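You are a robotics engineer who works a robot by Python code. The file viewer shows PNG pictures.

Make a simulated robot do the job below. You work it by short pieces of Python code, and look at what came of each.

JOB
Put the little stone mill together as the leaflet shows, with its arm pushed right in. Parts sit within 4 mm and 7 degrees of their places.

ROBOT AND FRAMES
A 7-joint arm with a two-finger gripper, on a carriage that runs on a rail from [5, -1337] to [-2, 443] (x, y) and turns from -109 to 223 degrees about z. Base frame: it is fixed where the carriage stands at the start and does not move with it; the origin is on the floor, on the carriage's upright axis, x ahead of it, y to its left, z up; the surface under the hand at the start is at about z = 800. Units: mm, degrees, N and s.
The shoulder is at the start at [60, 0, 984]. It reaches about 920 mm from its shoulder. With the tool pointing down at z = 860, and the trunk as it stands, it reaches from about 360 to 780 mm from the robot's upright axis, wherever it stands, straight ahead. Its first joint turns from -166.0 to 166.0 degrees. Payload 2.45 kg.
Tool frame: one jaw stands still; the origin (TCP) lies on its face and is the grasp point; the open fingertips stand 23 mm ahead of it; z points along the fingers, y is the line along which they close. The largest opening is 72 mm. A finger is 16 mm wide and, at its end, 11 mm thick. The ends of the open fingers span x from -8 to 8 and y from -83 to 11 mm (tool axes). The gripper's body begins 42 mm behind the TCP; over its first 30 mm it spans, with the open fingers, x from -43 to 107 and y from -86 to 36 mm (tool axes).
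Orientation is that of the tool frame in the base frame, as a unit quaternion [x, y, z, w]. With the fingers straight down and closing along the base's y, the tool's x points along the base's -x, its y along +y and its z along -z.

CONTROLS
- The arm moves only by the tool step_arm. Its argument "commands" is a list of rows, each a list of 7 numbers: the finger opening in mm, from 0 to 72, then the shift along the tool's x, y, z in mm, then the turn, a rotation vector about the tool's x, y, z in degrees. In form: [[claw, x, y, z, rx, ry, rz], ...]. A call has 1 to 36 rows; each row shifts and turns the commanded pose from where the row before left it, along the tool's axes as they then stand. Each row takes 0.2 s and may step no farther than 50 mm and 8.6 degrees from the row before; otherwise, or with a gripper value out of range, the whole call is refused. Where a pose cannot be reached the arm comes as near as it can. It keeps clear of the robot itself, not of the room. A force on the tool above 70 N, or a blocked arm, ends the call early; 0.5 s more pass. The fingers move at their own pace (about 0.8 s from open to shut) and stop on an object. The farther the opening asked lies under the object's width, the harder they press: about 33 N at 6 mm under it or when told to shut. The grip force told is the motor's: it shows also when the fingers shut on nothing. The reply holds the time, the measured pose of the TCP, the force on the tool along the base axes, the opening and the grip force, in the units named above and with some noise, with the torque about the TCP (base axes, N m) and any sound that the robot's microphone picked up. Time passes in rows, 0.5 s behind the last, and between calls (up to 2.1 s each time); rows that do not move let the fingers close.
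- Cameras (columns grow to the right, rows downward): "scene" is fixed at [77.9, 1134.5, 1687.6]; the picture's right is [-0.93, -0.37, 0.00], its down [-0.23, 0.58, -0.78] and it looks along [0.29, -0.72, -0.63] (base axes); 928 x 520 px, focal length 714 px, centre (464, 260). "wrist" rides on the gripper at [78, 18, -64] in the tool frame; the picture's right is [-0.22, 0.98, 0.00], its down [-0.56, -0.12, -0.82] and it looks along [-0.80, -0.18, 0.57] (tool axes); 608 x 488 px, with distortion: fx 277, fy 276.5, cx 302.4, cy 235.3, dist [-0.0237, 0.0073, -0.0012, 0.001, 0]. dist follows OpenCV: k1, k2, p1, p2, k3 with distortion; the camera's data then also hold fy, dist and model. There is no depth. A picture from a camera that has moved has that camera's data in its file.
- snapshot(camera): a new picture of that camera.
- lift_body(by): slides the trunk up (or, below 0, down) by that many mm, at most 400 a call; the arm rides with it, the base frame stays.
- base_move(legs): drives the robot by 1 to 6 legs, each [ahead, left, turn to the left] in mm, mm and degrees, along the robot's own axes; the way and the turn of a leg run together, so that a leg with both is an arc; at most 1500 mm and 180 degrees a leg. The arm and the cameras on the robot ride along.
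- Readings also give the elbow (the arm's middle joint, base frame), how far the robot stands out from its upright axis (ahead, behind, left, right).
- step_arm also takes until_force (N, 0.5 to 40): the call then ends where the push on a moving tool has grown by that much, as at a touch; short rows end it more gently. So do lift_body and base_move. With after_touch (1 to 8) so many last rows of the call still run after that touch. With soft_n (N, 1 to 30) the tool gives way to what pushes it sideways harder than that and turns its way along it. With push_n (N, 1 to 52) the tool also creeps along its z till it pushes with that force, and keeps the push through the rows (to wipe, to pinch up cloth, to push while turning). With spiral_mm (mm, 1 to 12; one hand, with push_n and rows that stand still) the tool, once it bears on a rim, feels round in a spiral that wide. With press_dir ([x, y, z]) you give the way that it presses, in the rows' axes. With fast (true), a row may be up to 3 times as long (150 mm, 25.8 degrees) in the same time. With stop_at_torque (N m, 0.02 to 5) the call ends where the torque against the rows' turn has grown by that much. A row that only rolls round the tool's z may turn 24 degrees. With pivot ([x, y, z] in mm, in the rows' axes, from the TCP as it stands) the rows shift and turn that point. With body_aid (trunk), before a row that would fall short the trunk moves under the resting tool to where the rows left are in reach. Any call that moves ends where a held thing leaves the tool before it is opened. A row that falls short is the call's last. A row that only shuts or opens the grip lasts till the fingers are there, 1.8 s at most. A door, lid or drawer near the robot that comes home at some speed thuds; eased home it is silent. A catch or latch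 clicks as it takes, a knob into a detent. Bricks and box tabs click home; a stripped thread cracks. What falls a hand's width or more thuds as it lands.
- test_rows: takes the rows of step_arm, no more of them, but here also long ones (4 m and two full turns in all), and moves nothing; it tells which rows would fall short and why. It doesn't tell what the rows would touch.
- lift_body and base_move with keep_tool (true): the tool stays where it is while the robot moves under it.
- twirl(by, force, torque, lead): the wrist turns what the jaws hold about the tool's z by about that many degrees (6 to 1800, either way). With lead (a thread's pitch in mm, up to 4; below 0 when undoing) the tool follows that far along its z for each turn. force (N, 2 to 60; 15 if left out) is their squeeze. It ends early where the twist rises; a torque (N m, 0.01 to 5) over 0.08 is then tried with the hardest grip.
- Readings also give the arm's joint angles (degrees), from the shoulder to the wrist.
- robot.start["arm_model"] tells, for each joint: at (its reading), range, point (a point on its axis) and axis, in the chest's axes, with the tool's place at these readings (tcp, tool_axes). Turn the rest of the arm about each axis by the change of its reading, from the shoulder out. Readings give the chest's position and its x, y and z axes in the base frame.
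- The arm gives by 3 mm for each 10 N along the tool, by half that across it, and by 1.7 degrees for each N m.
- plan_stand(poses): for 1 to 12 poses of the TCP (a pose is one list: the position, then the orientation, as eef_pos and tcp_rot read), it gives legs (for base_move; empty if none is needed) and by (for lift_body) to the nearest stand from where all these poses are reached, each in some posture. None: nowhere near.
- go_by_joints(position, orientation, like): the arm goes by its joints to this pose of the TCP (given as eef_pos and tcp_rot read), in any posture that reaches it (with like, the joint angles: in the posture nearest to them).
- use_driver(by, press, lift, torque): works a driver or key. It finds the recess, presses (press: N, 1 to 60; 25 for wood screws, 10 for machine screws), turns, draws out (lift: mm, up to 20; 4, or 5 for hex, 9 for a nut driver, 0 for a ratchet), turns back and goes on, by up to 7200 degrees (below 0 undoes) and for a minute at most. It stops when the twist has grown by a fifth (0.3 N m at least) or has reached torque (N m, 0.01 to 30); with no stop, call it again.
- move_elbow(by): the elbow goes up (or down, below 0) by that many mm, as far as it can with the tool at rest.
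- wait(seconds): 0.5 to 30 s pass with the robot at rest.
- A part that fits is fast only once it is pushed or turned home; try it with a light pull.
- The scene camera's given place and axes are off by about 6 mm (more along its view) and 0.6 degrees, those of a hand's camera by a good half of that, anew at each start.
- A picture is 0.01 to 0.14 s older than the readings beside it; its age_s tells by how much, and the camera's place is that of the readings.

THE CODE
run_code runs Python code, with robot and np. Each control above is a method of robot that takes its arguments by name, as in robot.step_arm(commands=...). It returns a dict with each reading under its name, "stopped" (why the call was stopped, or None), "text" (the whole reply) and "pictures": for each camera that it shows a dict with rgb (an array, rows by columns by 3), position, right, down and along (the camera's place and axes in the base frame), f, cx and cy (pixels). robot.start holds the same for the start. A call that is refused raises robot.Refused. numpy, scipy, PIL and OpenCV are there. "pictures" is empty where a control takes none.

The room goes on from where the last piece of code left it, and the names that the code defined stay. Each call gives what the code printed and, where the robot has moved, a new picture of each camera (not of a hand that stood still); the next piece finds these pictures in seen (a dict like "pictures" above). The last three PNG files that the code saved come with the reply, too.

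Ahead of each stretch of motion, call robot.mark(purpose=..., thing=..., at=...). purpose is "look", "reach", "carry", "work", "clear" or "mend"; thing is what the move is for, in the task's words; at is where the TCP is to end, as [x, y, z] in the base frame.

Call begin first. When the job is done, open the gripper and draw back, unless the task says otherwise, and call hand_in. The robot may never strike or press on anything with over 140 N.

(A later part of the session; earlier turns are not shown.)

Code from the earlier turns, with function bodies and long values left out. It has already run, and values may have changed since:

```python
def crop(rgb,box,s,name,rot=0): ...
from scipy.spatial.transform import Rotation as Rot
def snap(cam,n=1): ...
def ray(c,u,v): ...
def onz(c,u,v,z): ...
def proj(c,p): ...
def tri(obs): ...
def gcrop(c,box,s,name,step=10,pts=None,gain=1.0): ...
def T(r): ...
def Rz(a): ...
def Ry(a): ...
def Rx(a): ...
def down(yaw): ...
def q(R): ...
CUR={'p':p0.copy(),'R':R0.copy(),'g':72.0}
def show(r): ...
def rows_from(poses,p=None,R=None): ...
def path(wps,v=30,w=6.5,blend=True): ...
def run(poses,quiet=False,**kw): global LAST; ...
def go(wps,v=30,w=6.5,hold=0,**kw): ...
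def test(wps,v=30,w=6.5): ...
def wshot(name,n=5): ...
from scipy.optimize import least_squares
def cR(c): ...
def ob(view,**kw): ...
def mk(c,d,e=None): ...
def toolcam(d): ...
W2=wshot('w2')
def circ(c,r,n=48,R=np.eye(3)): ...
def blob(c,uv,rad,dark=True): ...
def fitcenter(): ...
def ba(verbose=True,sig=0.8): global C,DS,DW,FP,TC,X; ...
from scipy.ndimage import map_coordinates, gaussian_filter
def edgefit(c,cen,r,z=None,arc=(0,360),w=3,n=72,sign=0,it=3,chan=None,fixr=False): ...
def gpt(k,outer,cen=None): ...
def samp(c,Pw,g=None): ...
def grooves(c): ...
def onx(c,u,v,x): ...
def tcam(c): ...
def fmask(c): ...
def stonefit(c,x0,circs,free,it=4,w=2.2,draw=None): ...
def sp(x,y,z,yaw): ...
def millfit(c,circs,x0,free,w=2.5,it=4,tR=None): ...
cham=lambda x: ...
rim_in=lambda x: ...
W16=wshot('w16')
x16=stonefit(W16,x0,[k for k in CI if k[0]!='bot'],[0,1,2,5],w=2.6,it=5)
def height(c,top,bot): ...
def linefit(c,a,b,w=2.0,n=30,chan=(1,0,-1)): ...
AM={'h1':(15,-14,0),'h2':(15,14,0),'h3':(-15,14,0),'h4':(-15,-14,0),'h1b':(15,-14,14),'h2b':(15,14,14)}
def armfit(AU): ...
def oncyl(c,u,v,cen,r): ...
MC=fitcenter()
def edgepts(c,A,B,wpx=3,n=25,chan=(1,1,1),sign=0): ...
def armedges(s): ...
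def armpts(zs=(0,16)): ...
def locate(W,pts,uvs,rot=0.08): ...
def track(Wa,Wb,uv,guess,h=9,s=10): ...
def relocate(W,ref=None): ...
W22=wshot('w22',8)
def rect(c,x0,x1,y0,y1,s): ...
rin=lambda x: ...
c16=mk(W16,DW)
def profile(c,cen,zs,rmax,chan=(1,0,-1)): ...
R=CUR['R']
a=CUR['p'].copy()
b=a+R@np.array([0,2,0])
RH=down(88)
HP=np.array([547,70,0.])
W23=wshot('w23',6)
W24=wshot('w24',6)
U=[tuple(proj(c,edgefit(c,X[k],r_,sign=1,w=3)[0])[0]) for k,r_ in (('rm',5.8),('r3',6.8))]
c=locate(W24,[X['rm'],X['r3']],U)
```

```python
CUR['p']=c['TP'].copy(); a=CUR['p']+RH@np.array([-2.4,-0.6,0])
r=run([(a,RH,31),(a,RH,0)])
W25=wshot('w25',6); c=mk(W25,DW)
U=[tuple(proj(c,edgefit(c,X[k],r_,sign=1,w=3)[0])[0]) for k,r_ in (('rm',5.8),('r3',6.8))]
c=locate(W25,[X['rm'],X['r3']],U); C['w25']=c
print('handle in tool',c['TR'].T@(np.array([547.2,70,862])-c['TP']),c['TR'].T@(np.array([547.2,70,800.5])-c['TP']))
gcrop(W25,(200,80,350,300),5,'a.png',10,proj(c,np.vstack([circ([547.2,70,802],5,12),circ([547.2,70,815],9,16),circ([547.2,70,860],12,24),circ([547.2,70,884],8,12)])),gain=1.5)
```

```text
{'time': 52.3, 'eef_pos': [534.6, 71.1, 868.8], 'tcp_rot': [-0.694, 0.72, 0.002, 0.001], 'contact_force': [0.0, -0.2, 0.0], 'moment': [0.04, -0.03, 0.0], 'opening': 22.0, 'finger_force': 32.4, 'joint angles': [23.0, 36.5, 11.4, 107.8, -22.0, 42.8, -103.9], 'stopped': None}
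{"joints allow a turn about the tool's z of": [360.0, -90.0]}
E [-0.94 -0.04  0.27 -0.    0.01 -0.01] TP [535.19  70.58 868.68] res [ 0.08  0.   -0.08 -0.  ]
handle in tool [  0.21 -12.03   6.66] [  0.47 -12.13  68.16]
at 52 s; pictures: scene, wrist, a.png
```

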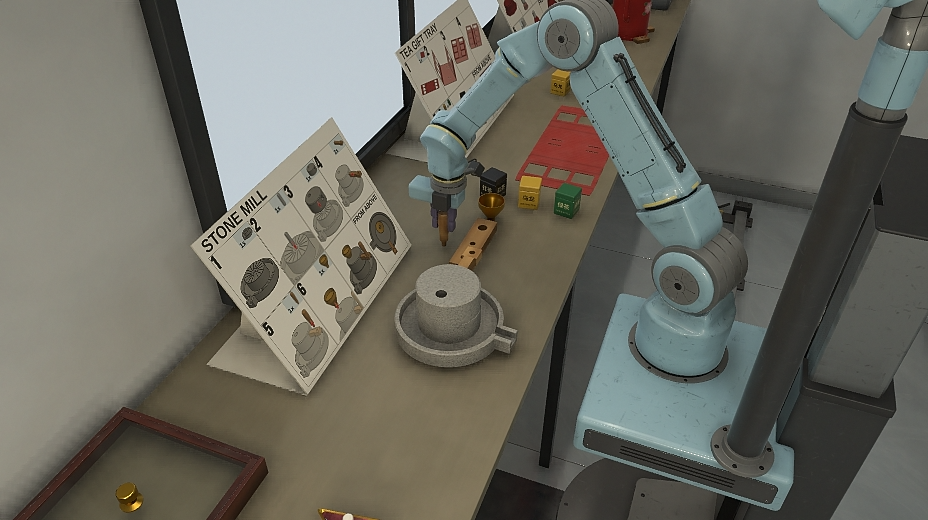

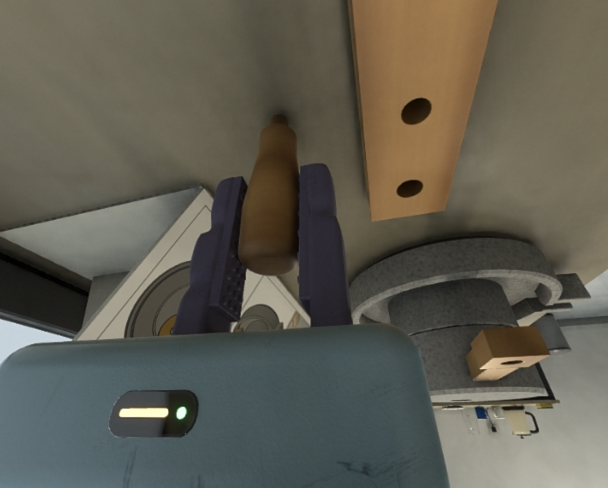

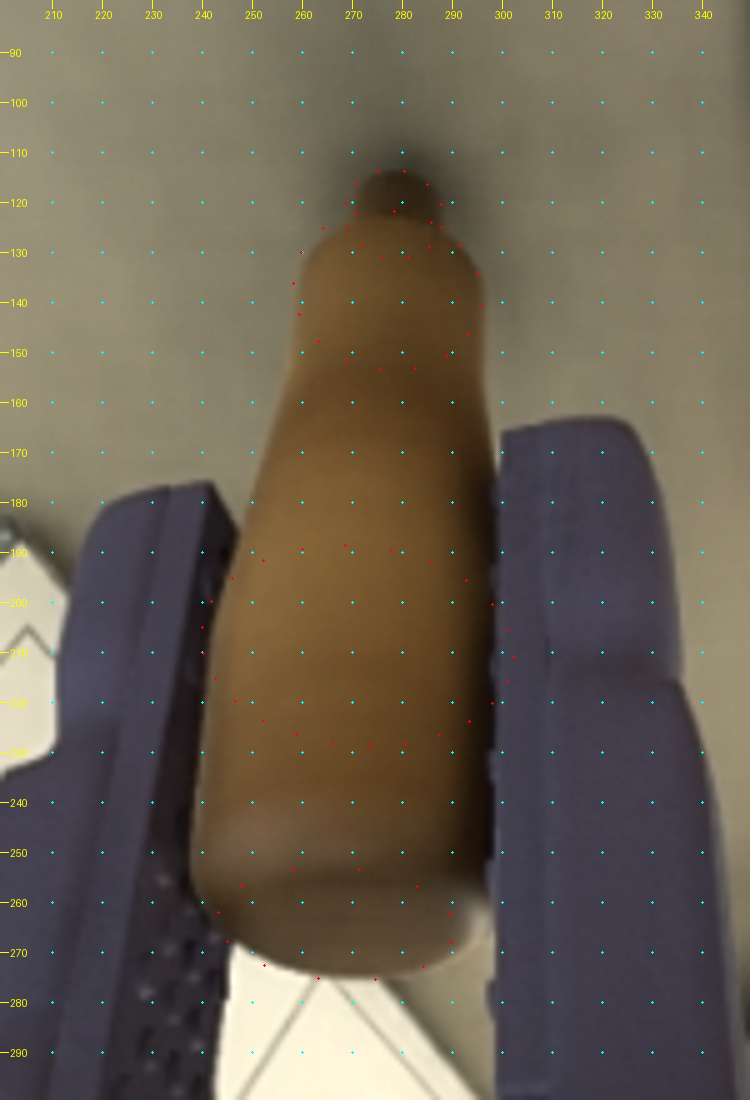

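```python
c23=C['w23']; u=blob(W23,(476,286),12); print(u,[onz(c23,*u,z) for z in (900,901,902)])
AH=np.array([438,189.7,901.]); HTIP=np.array([0.4,-11.9,68.2])
CUR['p']=c['TP'].copy(); CUR['R']=c['TR'].copy(); RH=c['TR'].copy()
tg=AH-RH@HTIP
robot.mark(purpose='carry',thing='wooden handle',at=list(tg-[0,0,14]))
a=CUR['p'].copy()
r=go([(a+[-4,4,45],RH,0),(tg+[30,-36,17],RH,0),(tg+[0,0,13],RH,0)],v=30)
W26=wshot('w26',6); c=mk(W26,DW); print(c['TP'],CUR['p'],Rot.from_matrix(RH.T@c['TR']).as_rotvec(degrees=True))
gcrop(W26,(220,55,340,175),9,'a.png',10,proj(c,circ(AH,5.6,16)),gain=1.5)
```

```text
(np.float64(475.3374651810585), np.float64(285.5840761374188)) [array([440.11, 189.04, 900.  ]), array([441.05, 186.53, 901.  ]), array([441.99, 184.01, 902.  ])]
{'time': 54.6, 'eef_pos': [424.3, 190.6, 981.7], 'tcp_rot': [-0.694, 0.72, 0.002, 0.001], 'contact_force': [0.5, 0.0, 0.0], 'moment': [0.0, -0.01, 0.01], 'opening': 22.0, 'finger_force': 32.7, 'joint angles': [16.5, 11.7, 18.0, 125.7, -18.1, 50.4, -96.5], 'stopped': None}
{"joints allow a turn about the tool's z of": [360.0, -80.0]}
[426.01 191.01 982.19] [426.21 190.21 982.22] [-0.02  0.08  0.08]
at 55 s; pictures: scene, wrist, a.png
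```

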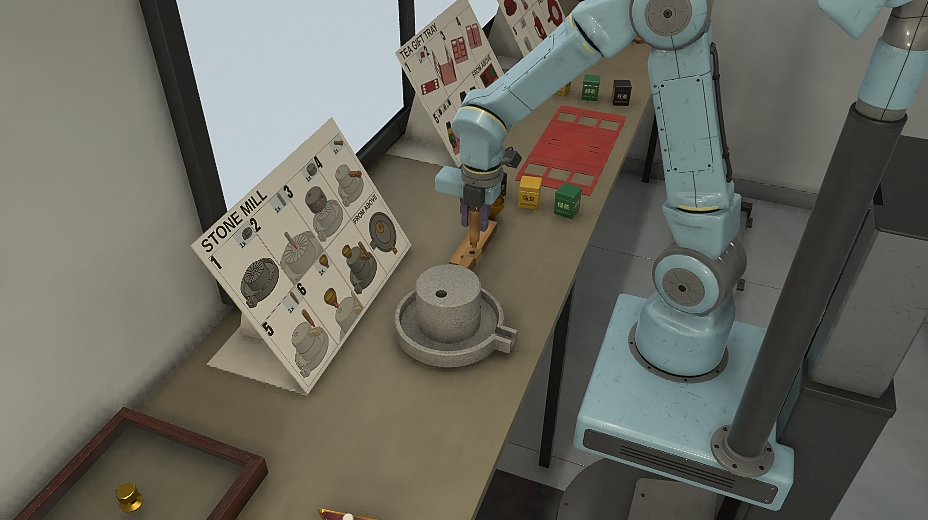

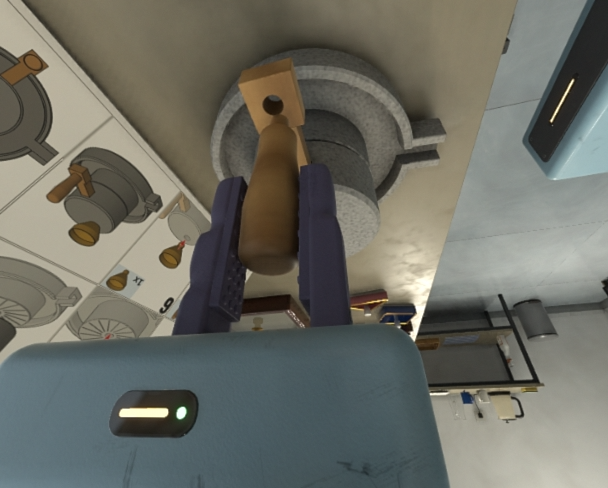

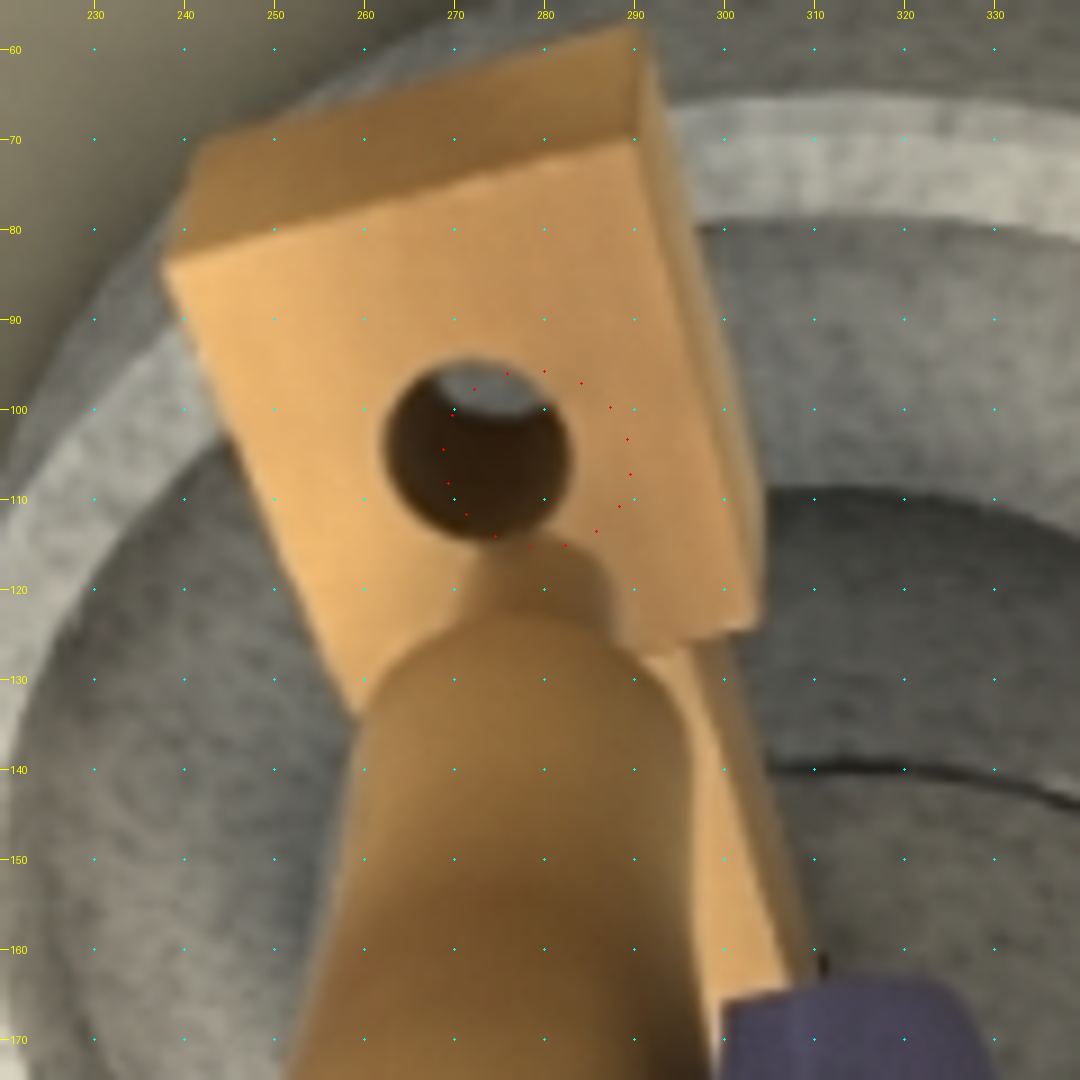

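```python
def byrim(W,arcs):
    c=mk(W,DW); xm=millfit(c,[(rin,a0,a1,1) for a0,a1 in arcs],[*MC,-25.1,86.8],[0,1,2]); return mk(W,DW,np.r_[MC-xm[:3],0,0,0])
c=byrim(W26,[(190,255),(-40,20),(130,165)]); C['w26']=c; print(c['TP'])
e=edgefit(c,onz(c,272.6,104.6,900),5.6,sign=1,w=1.5,arc=(130,400),chan=(1,0,-1)); print(e); uh=tuple(proj(c,e[0])[0])
AH,res=tri([(c,*uh),(c23,*u)]); print(AH,res,tri([(c,*uh),(C['w25'],*blob(W25,(511,362),12))]))
print('hole in tool',c['TR'].T@(AH-c['TP']), 'from axis',np.hypot(*(AH-MC)[:2]),np.degrees(np.arctan2(*(AH-MC)[[1,0]])))
CUR['p']=0.7*c['TP']+0.3*CUR['p']
tg=AH-RH@HTIP
r=go([(tg+[0,0,3],RH,0)],v=7)
W27=wshot('w27',6); c=byrim(W27,[(190,255),(-40,20),(130,165)]); print('hole in tool',c['TR'].T@(AH-c['TP']),c['TP'],CUR['p'])
gcrop(W27,(240,80,320,160),12,'a.png',10,np.vstack([proj(c,circ(AH,5.6,16)),proj(TC,circ(HTIP-[0,0,1.5],5,32))]),gain=1.5)
```

```text
mill [443.05 294.42 862.5  -25.1   86.8 ] med 0.08 91
[425.   190.71 982.26]
(array([440.5 , 188.62, 900.  ]), np.float64(5.62), 0.05)
[440.39 188.43 900.27] [0.1, 0.1] (array([440.2 , 188.31, 900.3 ]), [0.2, 0.2])
hole in tool [  1.97 -15.61  81.95] from axis 105.70128496417645 -90.89429126273464
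{'time': 55.5, 'eef_pos': [427.5, 190.7, 970.6], 'tcp_rot': [-0.694, 0.72, 0.002, 0.001], 'contact_force': [-0.3, 0.1, -0.2], 'moment': [-0.03, -0.01, 0.01], 'opening': 22.0, 'finger_force': 32.7, 'joint angles': [16.3, 13.2, 17.7, 126.1, -18.2, 48.4, -95.3], 'stopped': None}
{"joints allow a turn about the tool's z of": [360.0, -120.0]}
mill [442.08 294.02 862.41 -25.1   86.8 ] med 0.1 89
hole in tool [  1.07 -12.66  70.94] [427.91 189.56 971.24] [428.6  188.94 971.49]
at 56 s; pictures: scene, wrist, a.png
```

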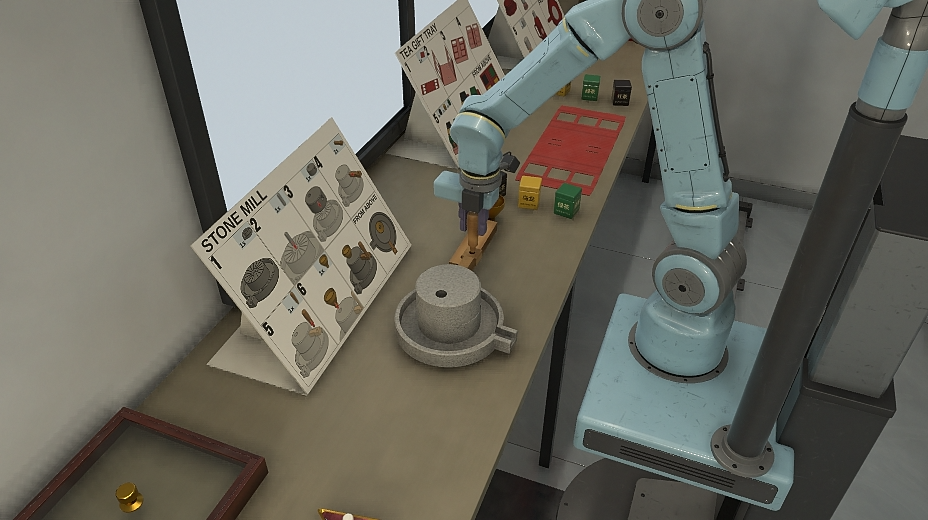

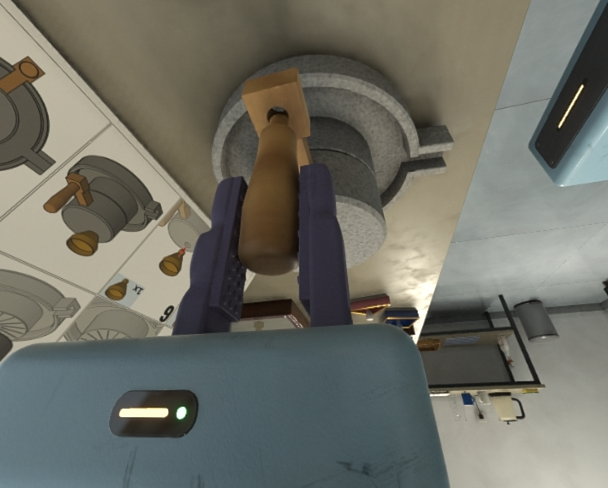

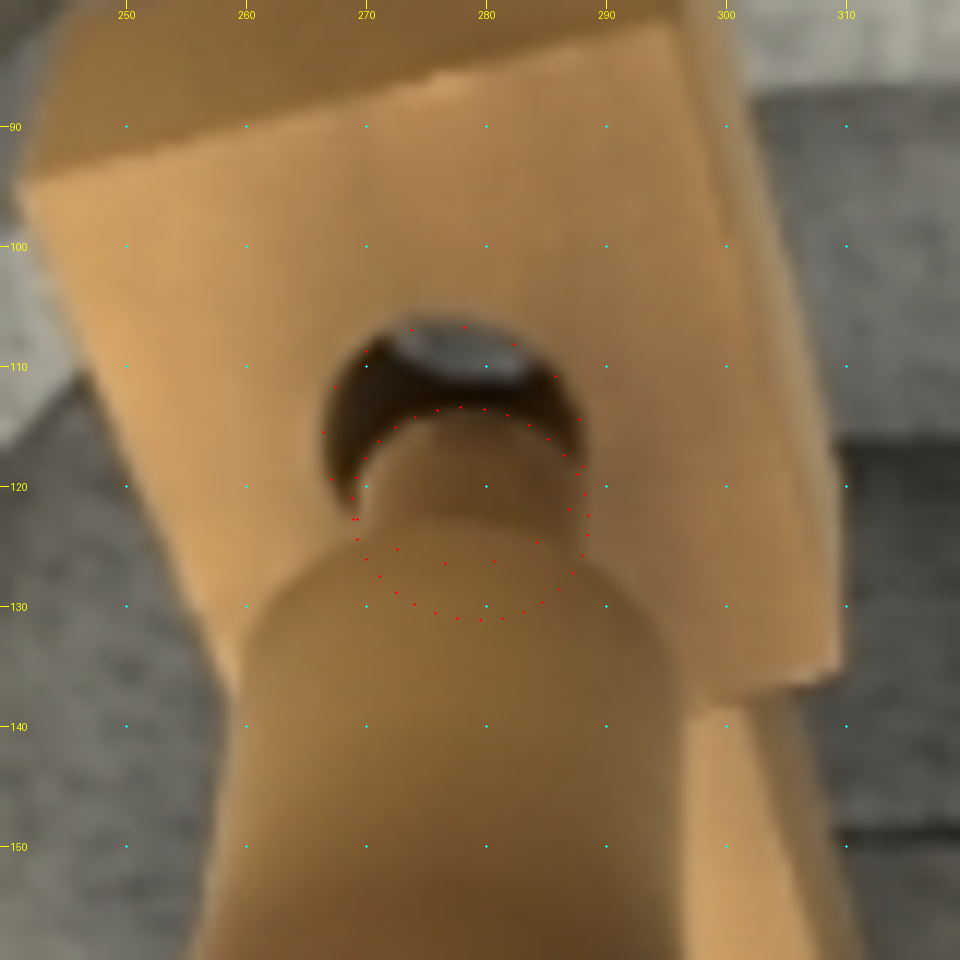

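```python
CUR['p']=c['TP'].copy(); a=CUR['p']+RH@np.array([0.8,-0.7,0])
r=run([(a-[0,0,z],RH,0) for z in (0.7,2.5,4.5,7,10,13,15,16.2,17.2,18.2,19.2,20)],until_force=3)
W28=wshot('w28',6); c=byrim(W28,[(190,255),(-40,20),(130,165)]); print('hole in tool',c['TR'].T@(AH-c['TP']),c['TP'],a)
gcrop(W28,(235,80,325,175),10,'a.png',10,gain=1.5)
S28=snap('scene',4); gcrop(S28,(400,180,530,350),6,'b.png',10)
```

```text
{'time': 58.7, 'eef_pos': [429.4, 188.3, 951.9], 'tcp_rot': [-0.694, 0.72, 0.002, 0.001], 'contact_force': [0.3, 0.4, 0.1], 'moment': [0.04, -0.02, 0.04], 'opening': 22.0, 'finger_force': 33.5, 'joint angles': [15.9, 15.5, 17.2, 127.2, -18.4, 44.5, -93.3], 'stopped': "stopped in row 12: the force on the tool changed by as much as was asked; the commanded pose now lies on the row's line, as far along as the tool got"}
{"joints allow a turn about the tool's z of": [360.0, -120.0], 'stopped in row 12': "the force on the tool changed by as much as was asked; the commanded pose now lies on the row's line, as far along as the tool got"}
mill [442.22 294.03 861.72 -25.1   86.8 ] med 0.08 81
hole in tool [ -0.72 -10.46  52.06] [429.96 187.87 952.34] [428.58 188.74 971.24]
at 59 s; pictures: scene, wrist, a.png, b.png
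```

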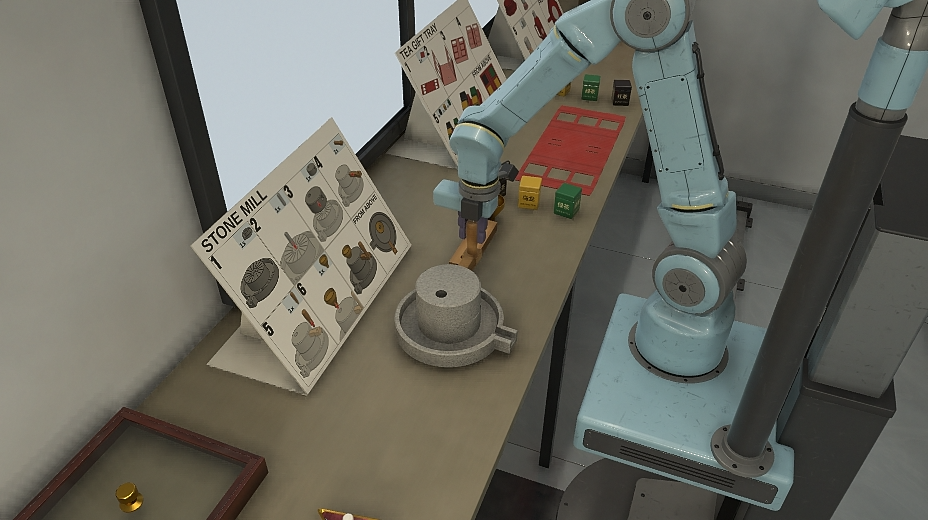

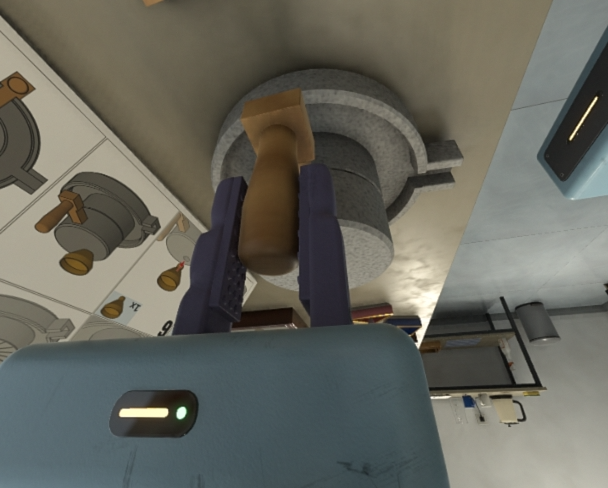

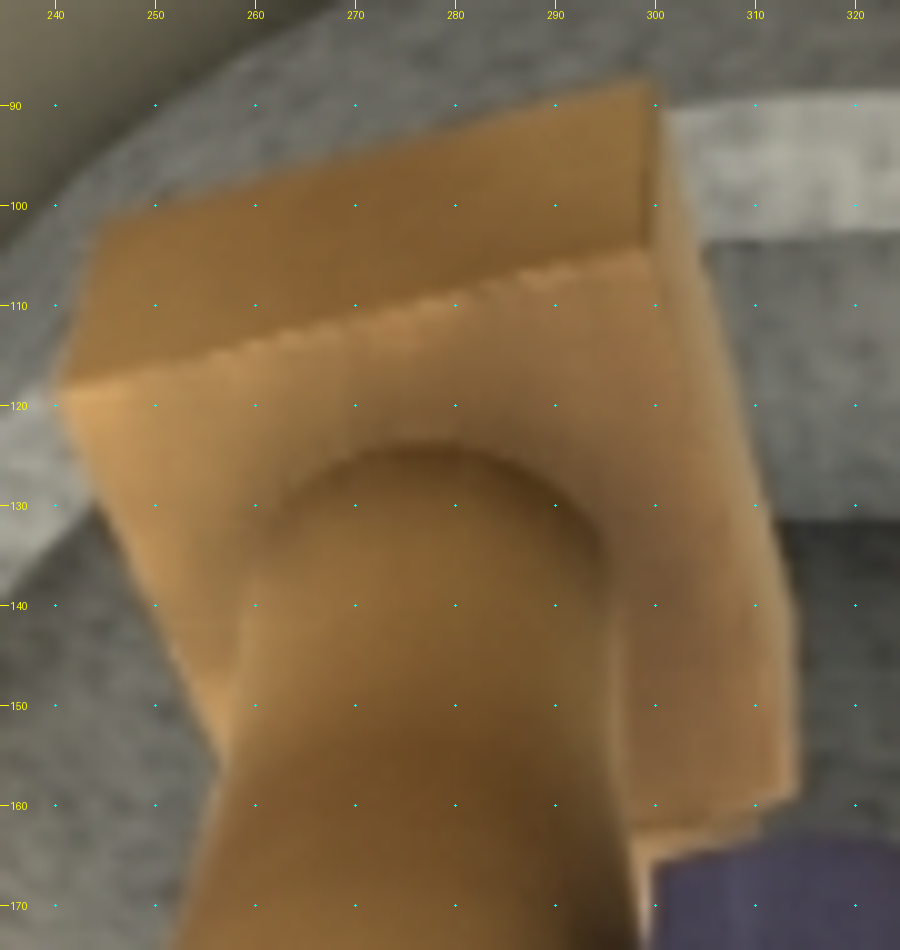

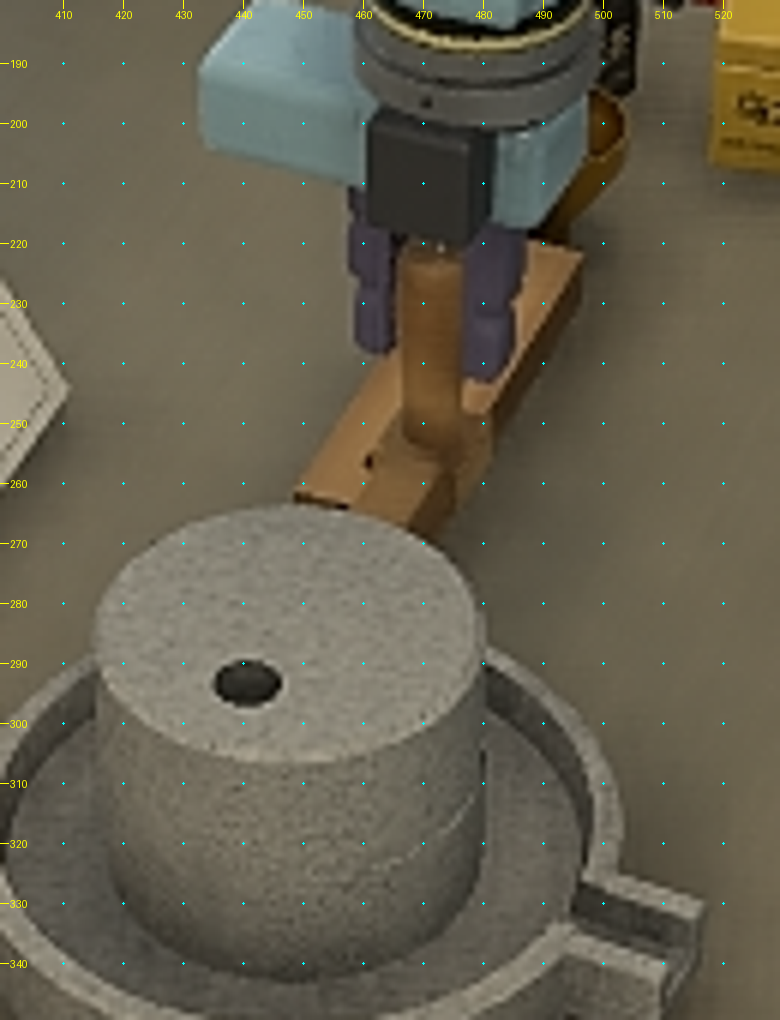

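```python
AM['h1b']=(15,-14,16); AM['h2b']=(15,14,16); AM['h3b']=(-15,14,16)
xh=armfit({'h1':(240,118.3),'h2':(299.7,104.2),'h3':(314.7,159.3),'h1b':(244.6,101.8),'h2b':(300.3,86.8)}); print('arm hole',c['TP']+c['TR']@xh[:3])
cs2=dict(C['s']); cs2['rgb']=S28['rgb']; print('feed',edgefit(cs2,[443,323,910.4],9.6,sign=1))
for uv in ((145.3,151),(180.5,153.5),(189,179),(156,176.5)): print('black tin top',onz(C['w0'],*uv,855))
for uv in ((159.5,124.8),(191,126.5),(197.5,152)): print('black tin foot',onz(C['w0'],*uv,801))
for uv in ((479.6,174.5),(495.5,181),(506.5,173.5)): print('scene',onz(C['s'],*uv,855))
for z in (851,852,853):
    print(z,[edgefit(C[v],[487,-48,z],27,sign=1,w=2,chan=(1,1,1),arc=(-70,70),fixr=True) for v in ('w0','w1','w2')])
```

```text
[ -0.74 -11.12  53.46   0.25  -2.88  -2.14] [-0.03  0.46  0.08 -0.37 -0.17  0.1   0.19 -0.34 -0.08  0.15]
arm hole [441.05 188.45 898.86]
feed (array([442.83, 324.67, 910.4 ]), np.float64(9.48), 0.23)
black tin top [ 490.88 -155.13  855.  ]
black tin top [ 503.68 -114.81  855.  ]
black tin top [ 544.65 -127.37  855.  ]
black tin top [ 530.88 -168.72  855.  ]
black tin foot [ 490.86 -153.56  801.  ]
black tin foot [ 502.37 -113.56  801.  ]
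black tin foot [ 542.53 -126.38  801.  ]
scene [ 544.02 -130.05  855.  ]
scene [ 502.56 -117.94  855.  ]
scene [ 490.34 -156.04  855.  ]
851 [(array([488.46, -49.11, 851.  ]), 27, 0.1), (array([488.98, -50.38, 851.  ]), 27, 0.16), (array([489.7 , -50.92, 851.  ]), 27, 0.25)]
852 [(array([487.75, -48.67, 852.  ]), 27, 0.13), (array([487.78, -49.01, 852.  ]), 27, 0.16), (array([487.68, -48.88, 852.  ]), 27, 0.25)]
853 [(array([487.03, -48.21, 853.  ]), 27, 0.14), (array([486.55, -47.54, 853.  ]), 27, 0.18), (array([485.47, -46.41, 853.  ]), 27, 0.27)]
at 59 s; pictures: none, as the robot has not moved
```

```python
CUR['p']=np.array([429.7,188,952.1]); CUR['R']=RH; a=CUR['p'].copy()
robot.mark(purpose='clear',thing='wooden handle',at=[424,188,1002])
b=a+RH@np.array([0,6,0])
r=run([(a,RH,40),(a+RH@np.array([0,1,0]),RH,46),(b+[0,0,3],RH,50),(b+[0,0,18],RH,54),(b+[0,0,36],RH,58),(b+[0,0,50],RH,62)])
FU=np.array([487.7,-48.8,852]); RF=down(0)
robot.mark(purpose='reach',thing='funnel',at=list(FU+[0,28,6]))
r=go([((436,140,1004),down(66),68),(FU+[-2,36,75],down(4),68),(FU+[0,33,42],RF,68)],v=32,w=8)
W29=wshot('w29',6); c=mk(W29,DW); print(c['TP'],CUR['p'],Rot.from_matrix(RF.T@c['TR']).as_rotvec(degrees=True))
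gcrop(W29,(110,70,400,260),5,'a.png',10,proj(c,np.vstack([circ(FU,28,36),list(X.values())])),gain=1.3)
```

```text
{'time': 60.5, 'eef_pos': [423.1, 188.3, 1001.3], 'tcp_rot': [-0.694, 0.72, 0.002, 0.002], 'contact_force': [-0.1, 0.4, 0.1], 'moment': [0.0, -0.05, 0.01], 'opening': 61.9, 'finger_force': 0.0, 'joint angles': [17.4, 9.7, 18.1, 124.4, -18.1, 54.2, -99.1], 'stopped': None}
{"joints allow a turn about the tool's z of": [280.0, -80.0]}
{'time': 63.5, 'eef_pos': [486.9, -17.3, 893.9], 'tcp_rot': [0.001, 1.0, 0.001, 0.001], 'contact_force': [-0.6, -0.1, -0.1], 'moment': [-0.01, -0.01, 0.0], 'opening': 66.8, 'finger_force': 0.2, 'joint angles': [22.7, 32.1, -4.9, 110.0, -7.1, 44.3, -41.6], 'stopped': None}
{"joints allow a turn about the tool's z of": [330.0, -170.0]}
[486.77 -17.59 894.67] [487.7 -15.8 894. ] [-0.15  0.06  0.19]
at 63 s; pictures: scene, wrist, a.png
```

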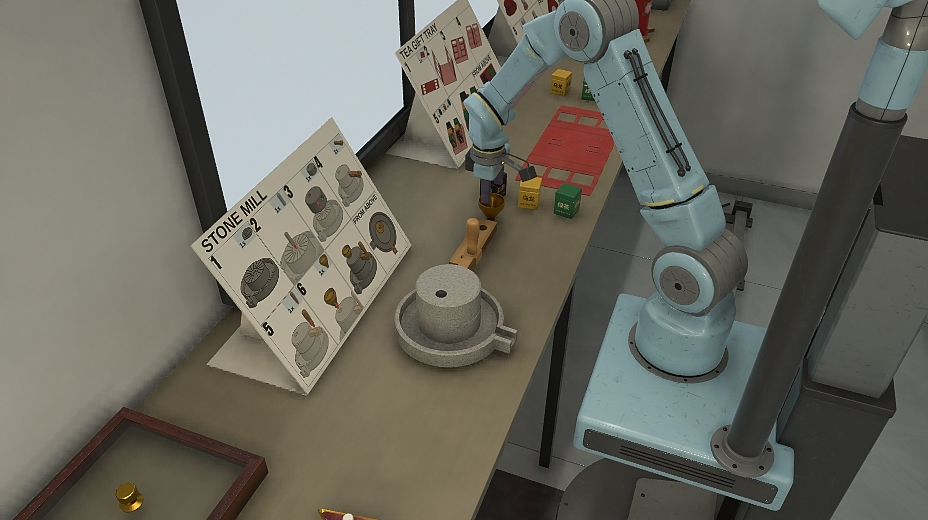

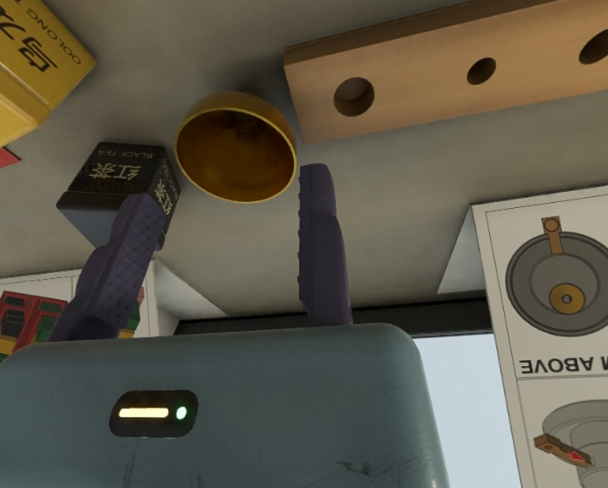

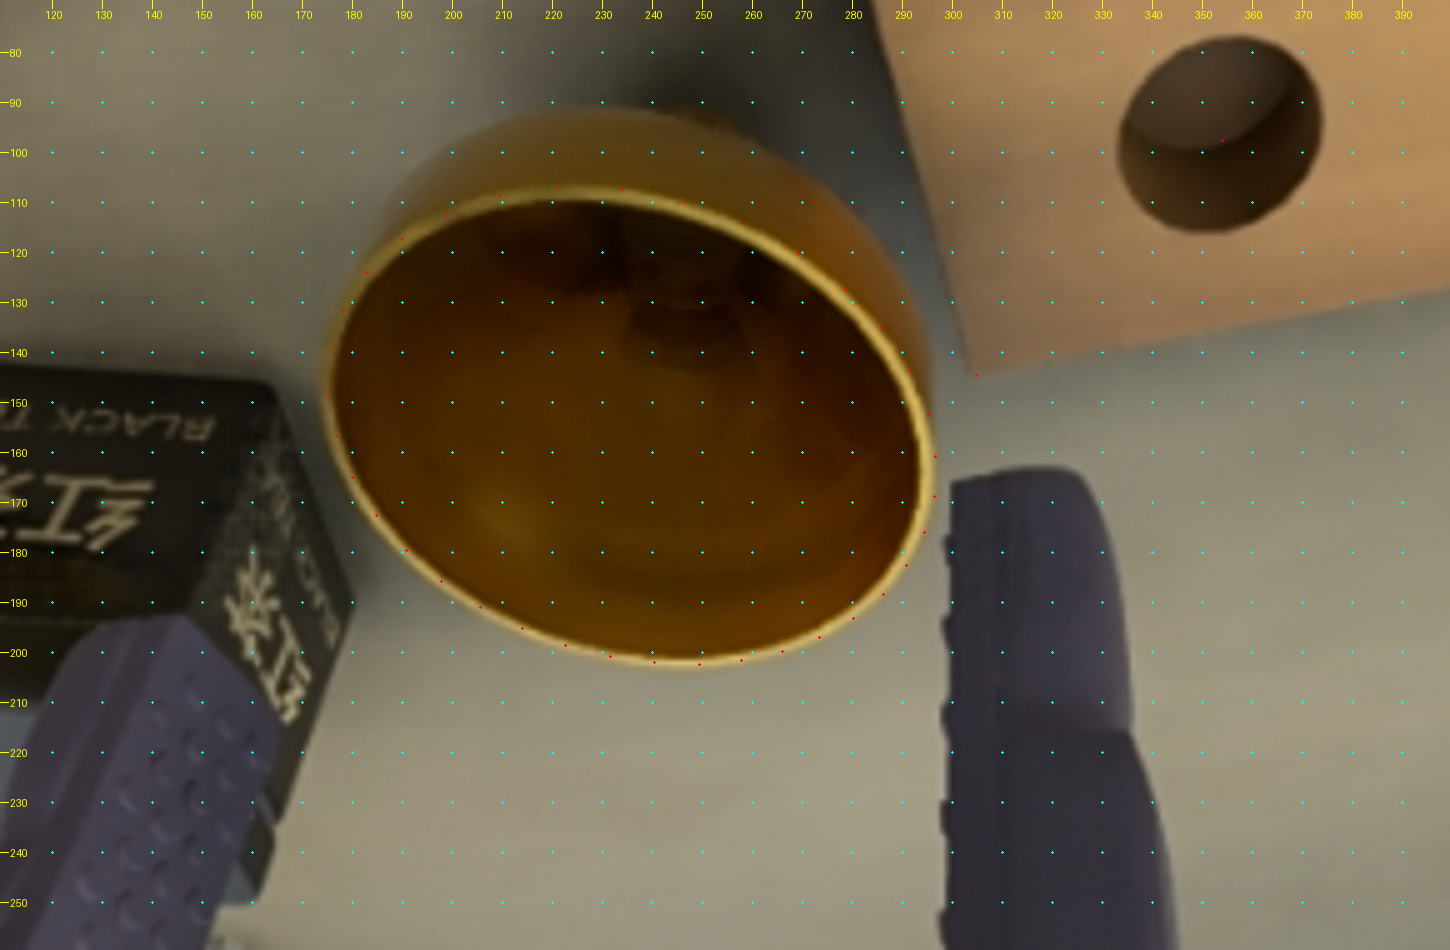

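```python
def rimfit(W,x0,free):
    tc=tcam(W); g=W['rgb'].astype(float)@np.array([1,1,-0.5]); m=fmask(W); x=np.array(x0,float)
    for it in range(3):
        R=Rot.from_rotvec(np.radians([x[3],x[4],0])).as_matrix(); U=[]
        for a in np.radians(np.arange(0,360,4)):
            uv=proj(tc,x[:3]+np.outer(np.linspace(x[5]-4,x[5]+4,81),R@[np.cos(a),np.sin(a),0]))
            pr=map_coordinates(g,[uv[:,1],uv[:,0]],order=1); j=np.argmax(gaussian_filter(pr,3)-gaussian_filter(pr,12))
            if m[int(uv[j,1]),int(uv[j,0])]==0: U.append(uv[j])
        D=np.array([ray(tc,*u)[1] for u in U])
        def res(y):
            xx=x.copy(); xx[free]=y; n=Rot.from_rotvec(np.radians([xx[3],xx[4],0])).as_matrix()[:,2]; o=tc['position']
            return np.linalg.norm(o+D*(((xx[:3]-o)@n)/(D@n))[:,None]-xx[:3],axis=1)-xx[5]
        s=least_squares(res,x[free],loss='cauchy',f_scale=0.2); x[free]=s.x
    print('rim',x,round(float(np.median(np.abs(s.fun))),2),len(U)); return x
def byrack(W):
    c=mk(W,DW); U=[tuple(proj(c,edgefit(c,X[k],r_,sign=1,w=3)[0])[0]) for k,r_ in (('rb',9.8),('rm',5.8))]
    return locate(W,[X['rb'],X['rm']],U)
c=byrack(W29); f0=c['TR'].T@(FU-c['TP']); print(f0)
xf=rimfit(W29,[*f0,0,0,27.6],[0,1,5]); RR=xf[5]; FU=c['TP']+c['TR']@xf[:3]; print(FU)
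CUR['p']=0.6*c['TP']+0.4*CUR['p']
r=go([(FU+[0,32.5,21],RF,68),(FU+[0,31.5,12],RF,68),(FU+[0,29.3,5],RF,68)],v=11)
W30=wshot('w30',6); c=byrack(W30); f0=c['TR'].T@(FU-c['TP']); print(f0); xf=rimfit(W30,[*f0,0,0,RR],[0,1,2])
```

```text
E [ 0.77  0.35 -1.11  0.01 -0.   -0.02] TP [487.54 -17.26 893.56] res [ 0.05 -0.12 -0.04  0.1 ]
[ -0.32 -31.65  41.48]
rim [ -0.26 -31.38  41.48   0.     0.    27.4 ] 0.01 90
[487.64 -48.53 852.  ]
{'time': 64.8, 'eef_pos': [484.8, -17.4, 855.9], 'tcp_rot': [0.001, 1.0, 0.001, 0.0], 'contact_force': [0.0, -0.3, 0.1], 'moment': [0.01, 0.01, 0.03], 'opening': 66.8, 'finger_force': 0.0, 'joint angles': [23.4, 36.0, -4.3, 111.4, -5.0, 38.1, -40.5], 'stopped': None}
{"joints allow a turn about the tool's z of": [330.0, -170.0]}
E [ 0.58  0.54 -0.42  0.02 -0.   -0.03] TP [486.14 -18.13 856.08] res [ 0.   -0.18  0.01  0.17]
[ -1.59 -30.4    4.06]
rim [ -1.24 -30.29   3.56   0.     0.    27.4 ] 0.09 84
at 65 s; pictures: scene, wrist
```

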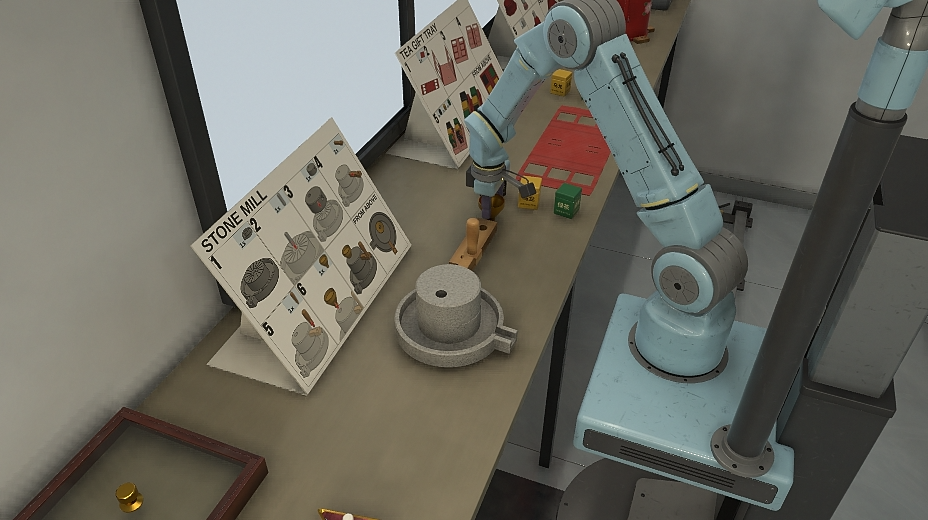

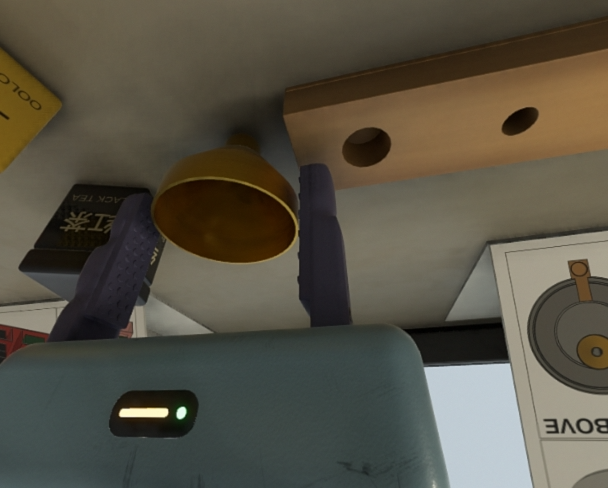

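```python
CUR['p']=c['TP'].copy(); a=CUR['p']+RF@np.array([-1.2,-1.8,0])
r=run([(a,RF,63),(a,RF,0)])
W31=wshot('w31',6); c=byrack(W31); f0=c['TR'].T@(FU-c['TP']); print(f0); xf=rimfit(W31,[*f0,0,0,RR],[0,1,2]); xf2=rimfit(W31,xf,[0,1,2,3,4]); rimfit(W30,[-1.24,-30.29,3.56,0,0,RR],[0,1,2,3,4])
gcrop(W31,(130,100,340,290),6,'a.png',10,proj(TC,np.vstack([circ(xf[:3],28,36),circ(xf[:3]+[0,0,51],9,16)])),gain=1.6)
```

```text
{'time': 65.9, 'eef_pos': [486.2, -20.9, 856.5], 'tcp_rot': [0.001, 1.0, 0.001, 0.0], 'contact_force': [-0.3, -1.0, 0.6], 'moment': [0.02, 0.01, 0.0], 'opening': 55.2, 'finger_force': 32.5, 'joint angles': [23.6, 36.1, -4.3, 110.8, -5.1, 38.6, -40.8], 'stopped': None}
{"joints allow a turn about the tool's z of": [330.0, -170.0]}
E [ 0.68  0.04 -1.1   0.03  0.   -0.05] TP [487.93 -20.12 856.73] res [-0.01 -0.31  0.01  0.28]
[  0.26 -28.42   4.67]
rim [  1.44 -27.42   3.46   0.     0.    27.4 ] 0.34 84
rim [  0.22 -27.28   4.25   1.38   0.01  27.4 ] 0.09 83
rim [ -1.55 -30.41   3.82   0.27  -0.18  27.4 ] 0.01 84
at 66 s; pictures: scene, wrist, a.png
```

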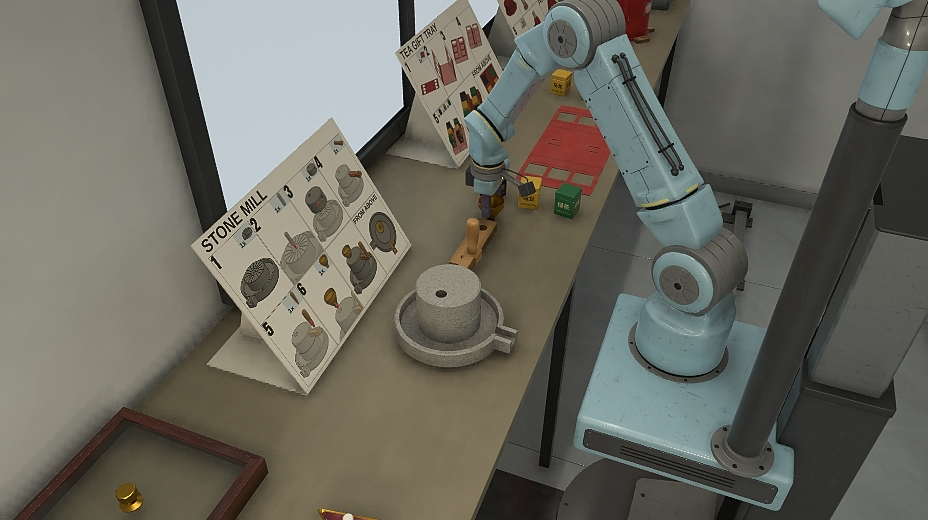

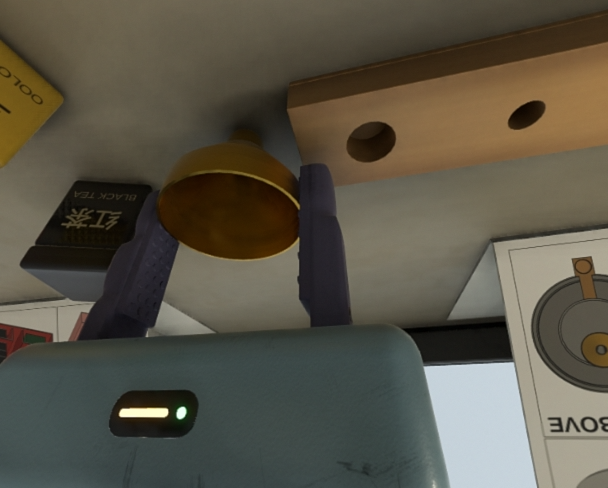

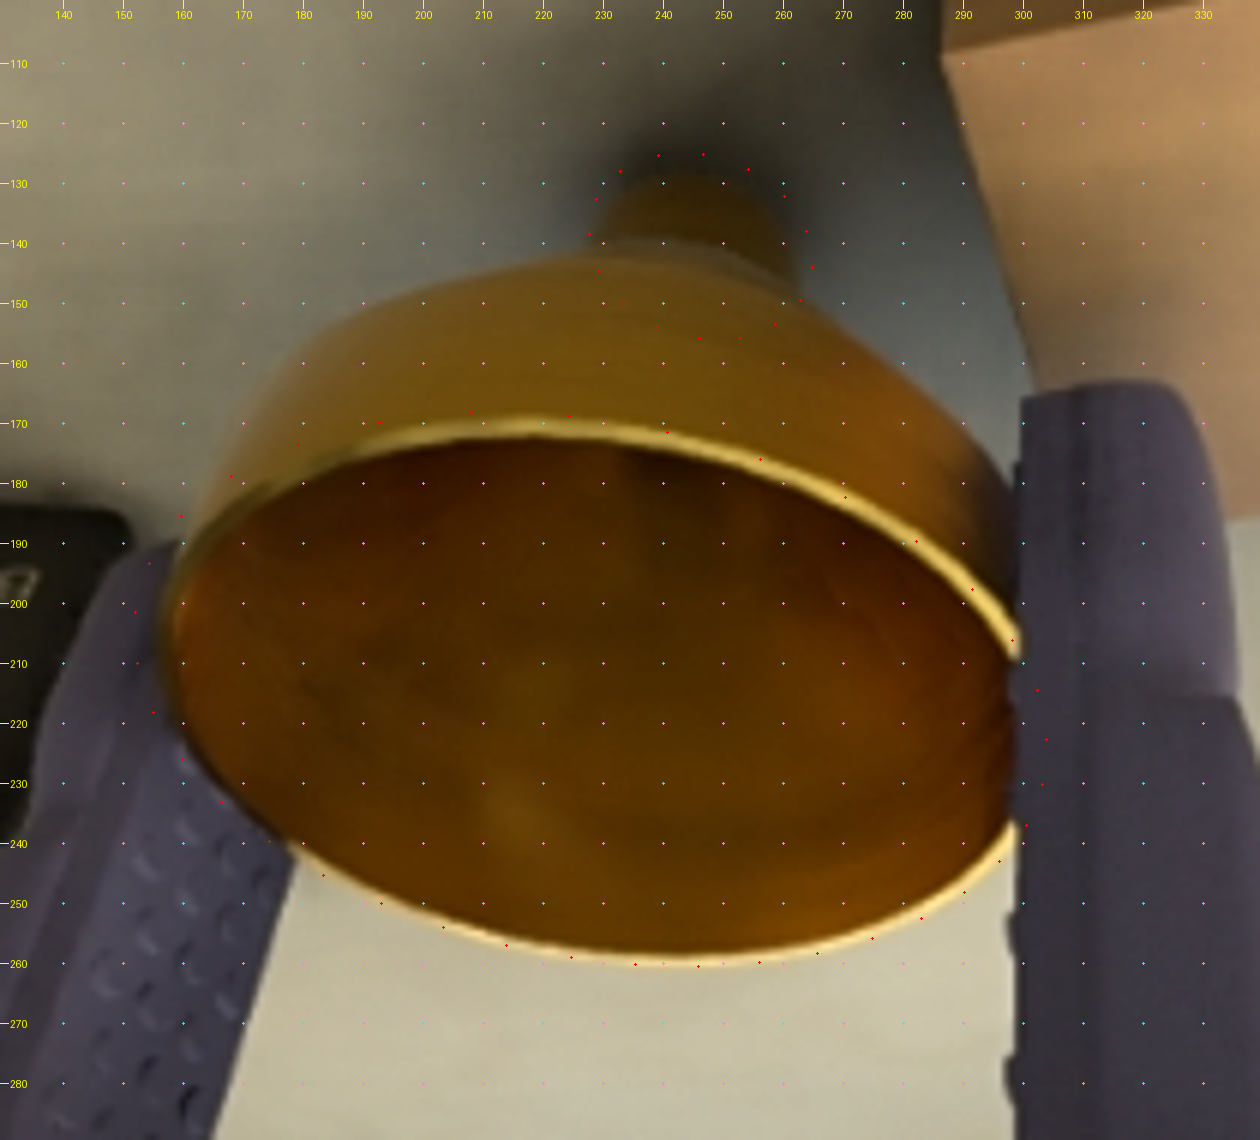

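```python
CUR['p']=c['TP'].copy(); FH2=np.array([442.8,324.4,910.4]); NT=np.array([0.3,-28,56.3]); tg=FH2-RF@NT
robot.mark(purpose='carry',thing='funnel',at=list(tg-[0,0,14]))
a=CUR['p'].copy()
wp=[(a+[0,0,42],RF,0),((500,110,990),RF,0),((492,260,992),RF,0),(tg+[6,-10,17],RF,0),(tg+[0,0,8],RF,0)]
test(wp,v=34)
r=go(wp,v=34)
W32=wshot('w32',6); c=mk(W32,DW); print(c['TP'],CUR['p'],Rot.from_matrix(RF.T@c['TR']).as_rotvec(degrees=True))
xf2=rimfit(W32,xf2,[0,1,2,3,4])
gcrop(W32,(100,0,400,290),4,'a.png',10,proj(c,np.vstack([circ(FH2,9.6,24),circ([442.2,296.3,907.4],55,60)])),gain=1.5)
```

```text
every row is in reach
{'time': 69.3, 'eef_pos': [443.5, 350.0, 973.6], 'tcp_rot': [0.001, 1.0, 0.001, 0.0], 'contact_force': [-0.9, -0.9, 0.1], 'moment': [0.01, -0.05, -0.03], 'opening': 55.2, 'finger_force': 33.0, 'joint angles': [-20.2, 17.5, 2.2, 117.7, -14.5, 52.1, 9.3], 'stopped': None}
{"joints allow a turn about the tool's z of": [300.0, -220.0]}
[442.59 349.45 974.  ] [443.1 352.4 974.7] [-0.08 -0.02  0.1 ]
rim [  0.24 -27.32   4.3    1.23  -0.03  27.4 ] 0.11 80
at 69 s; pictures: scene, wrist, a.png
```

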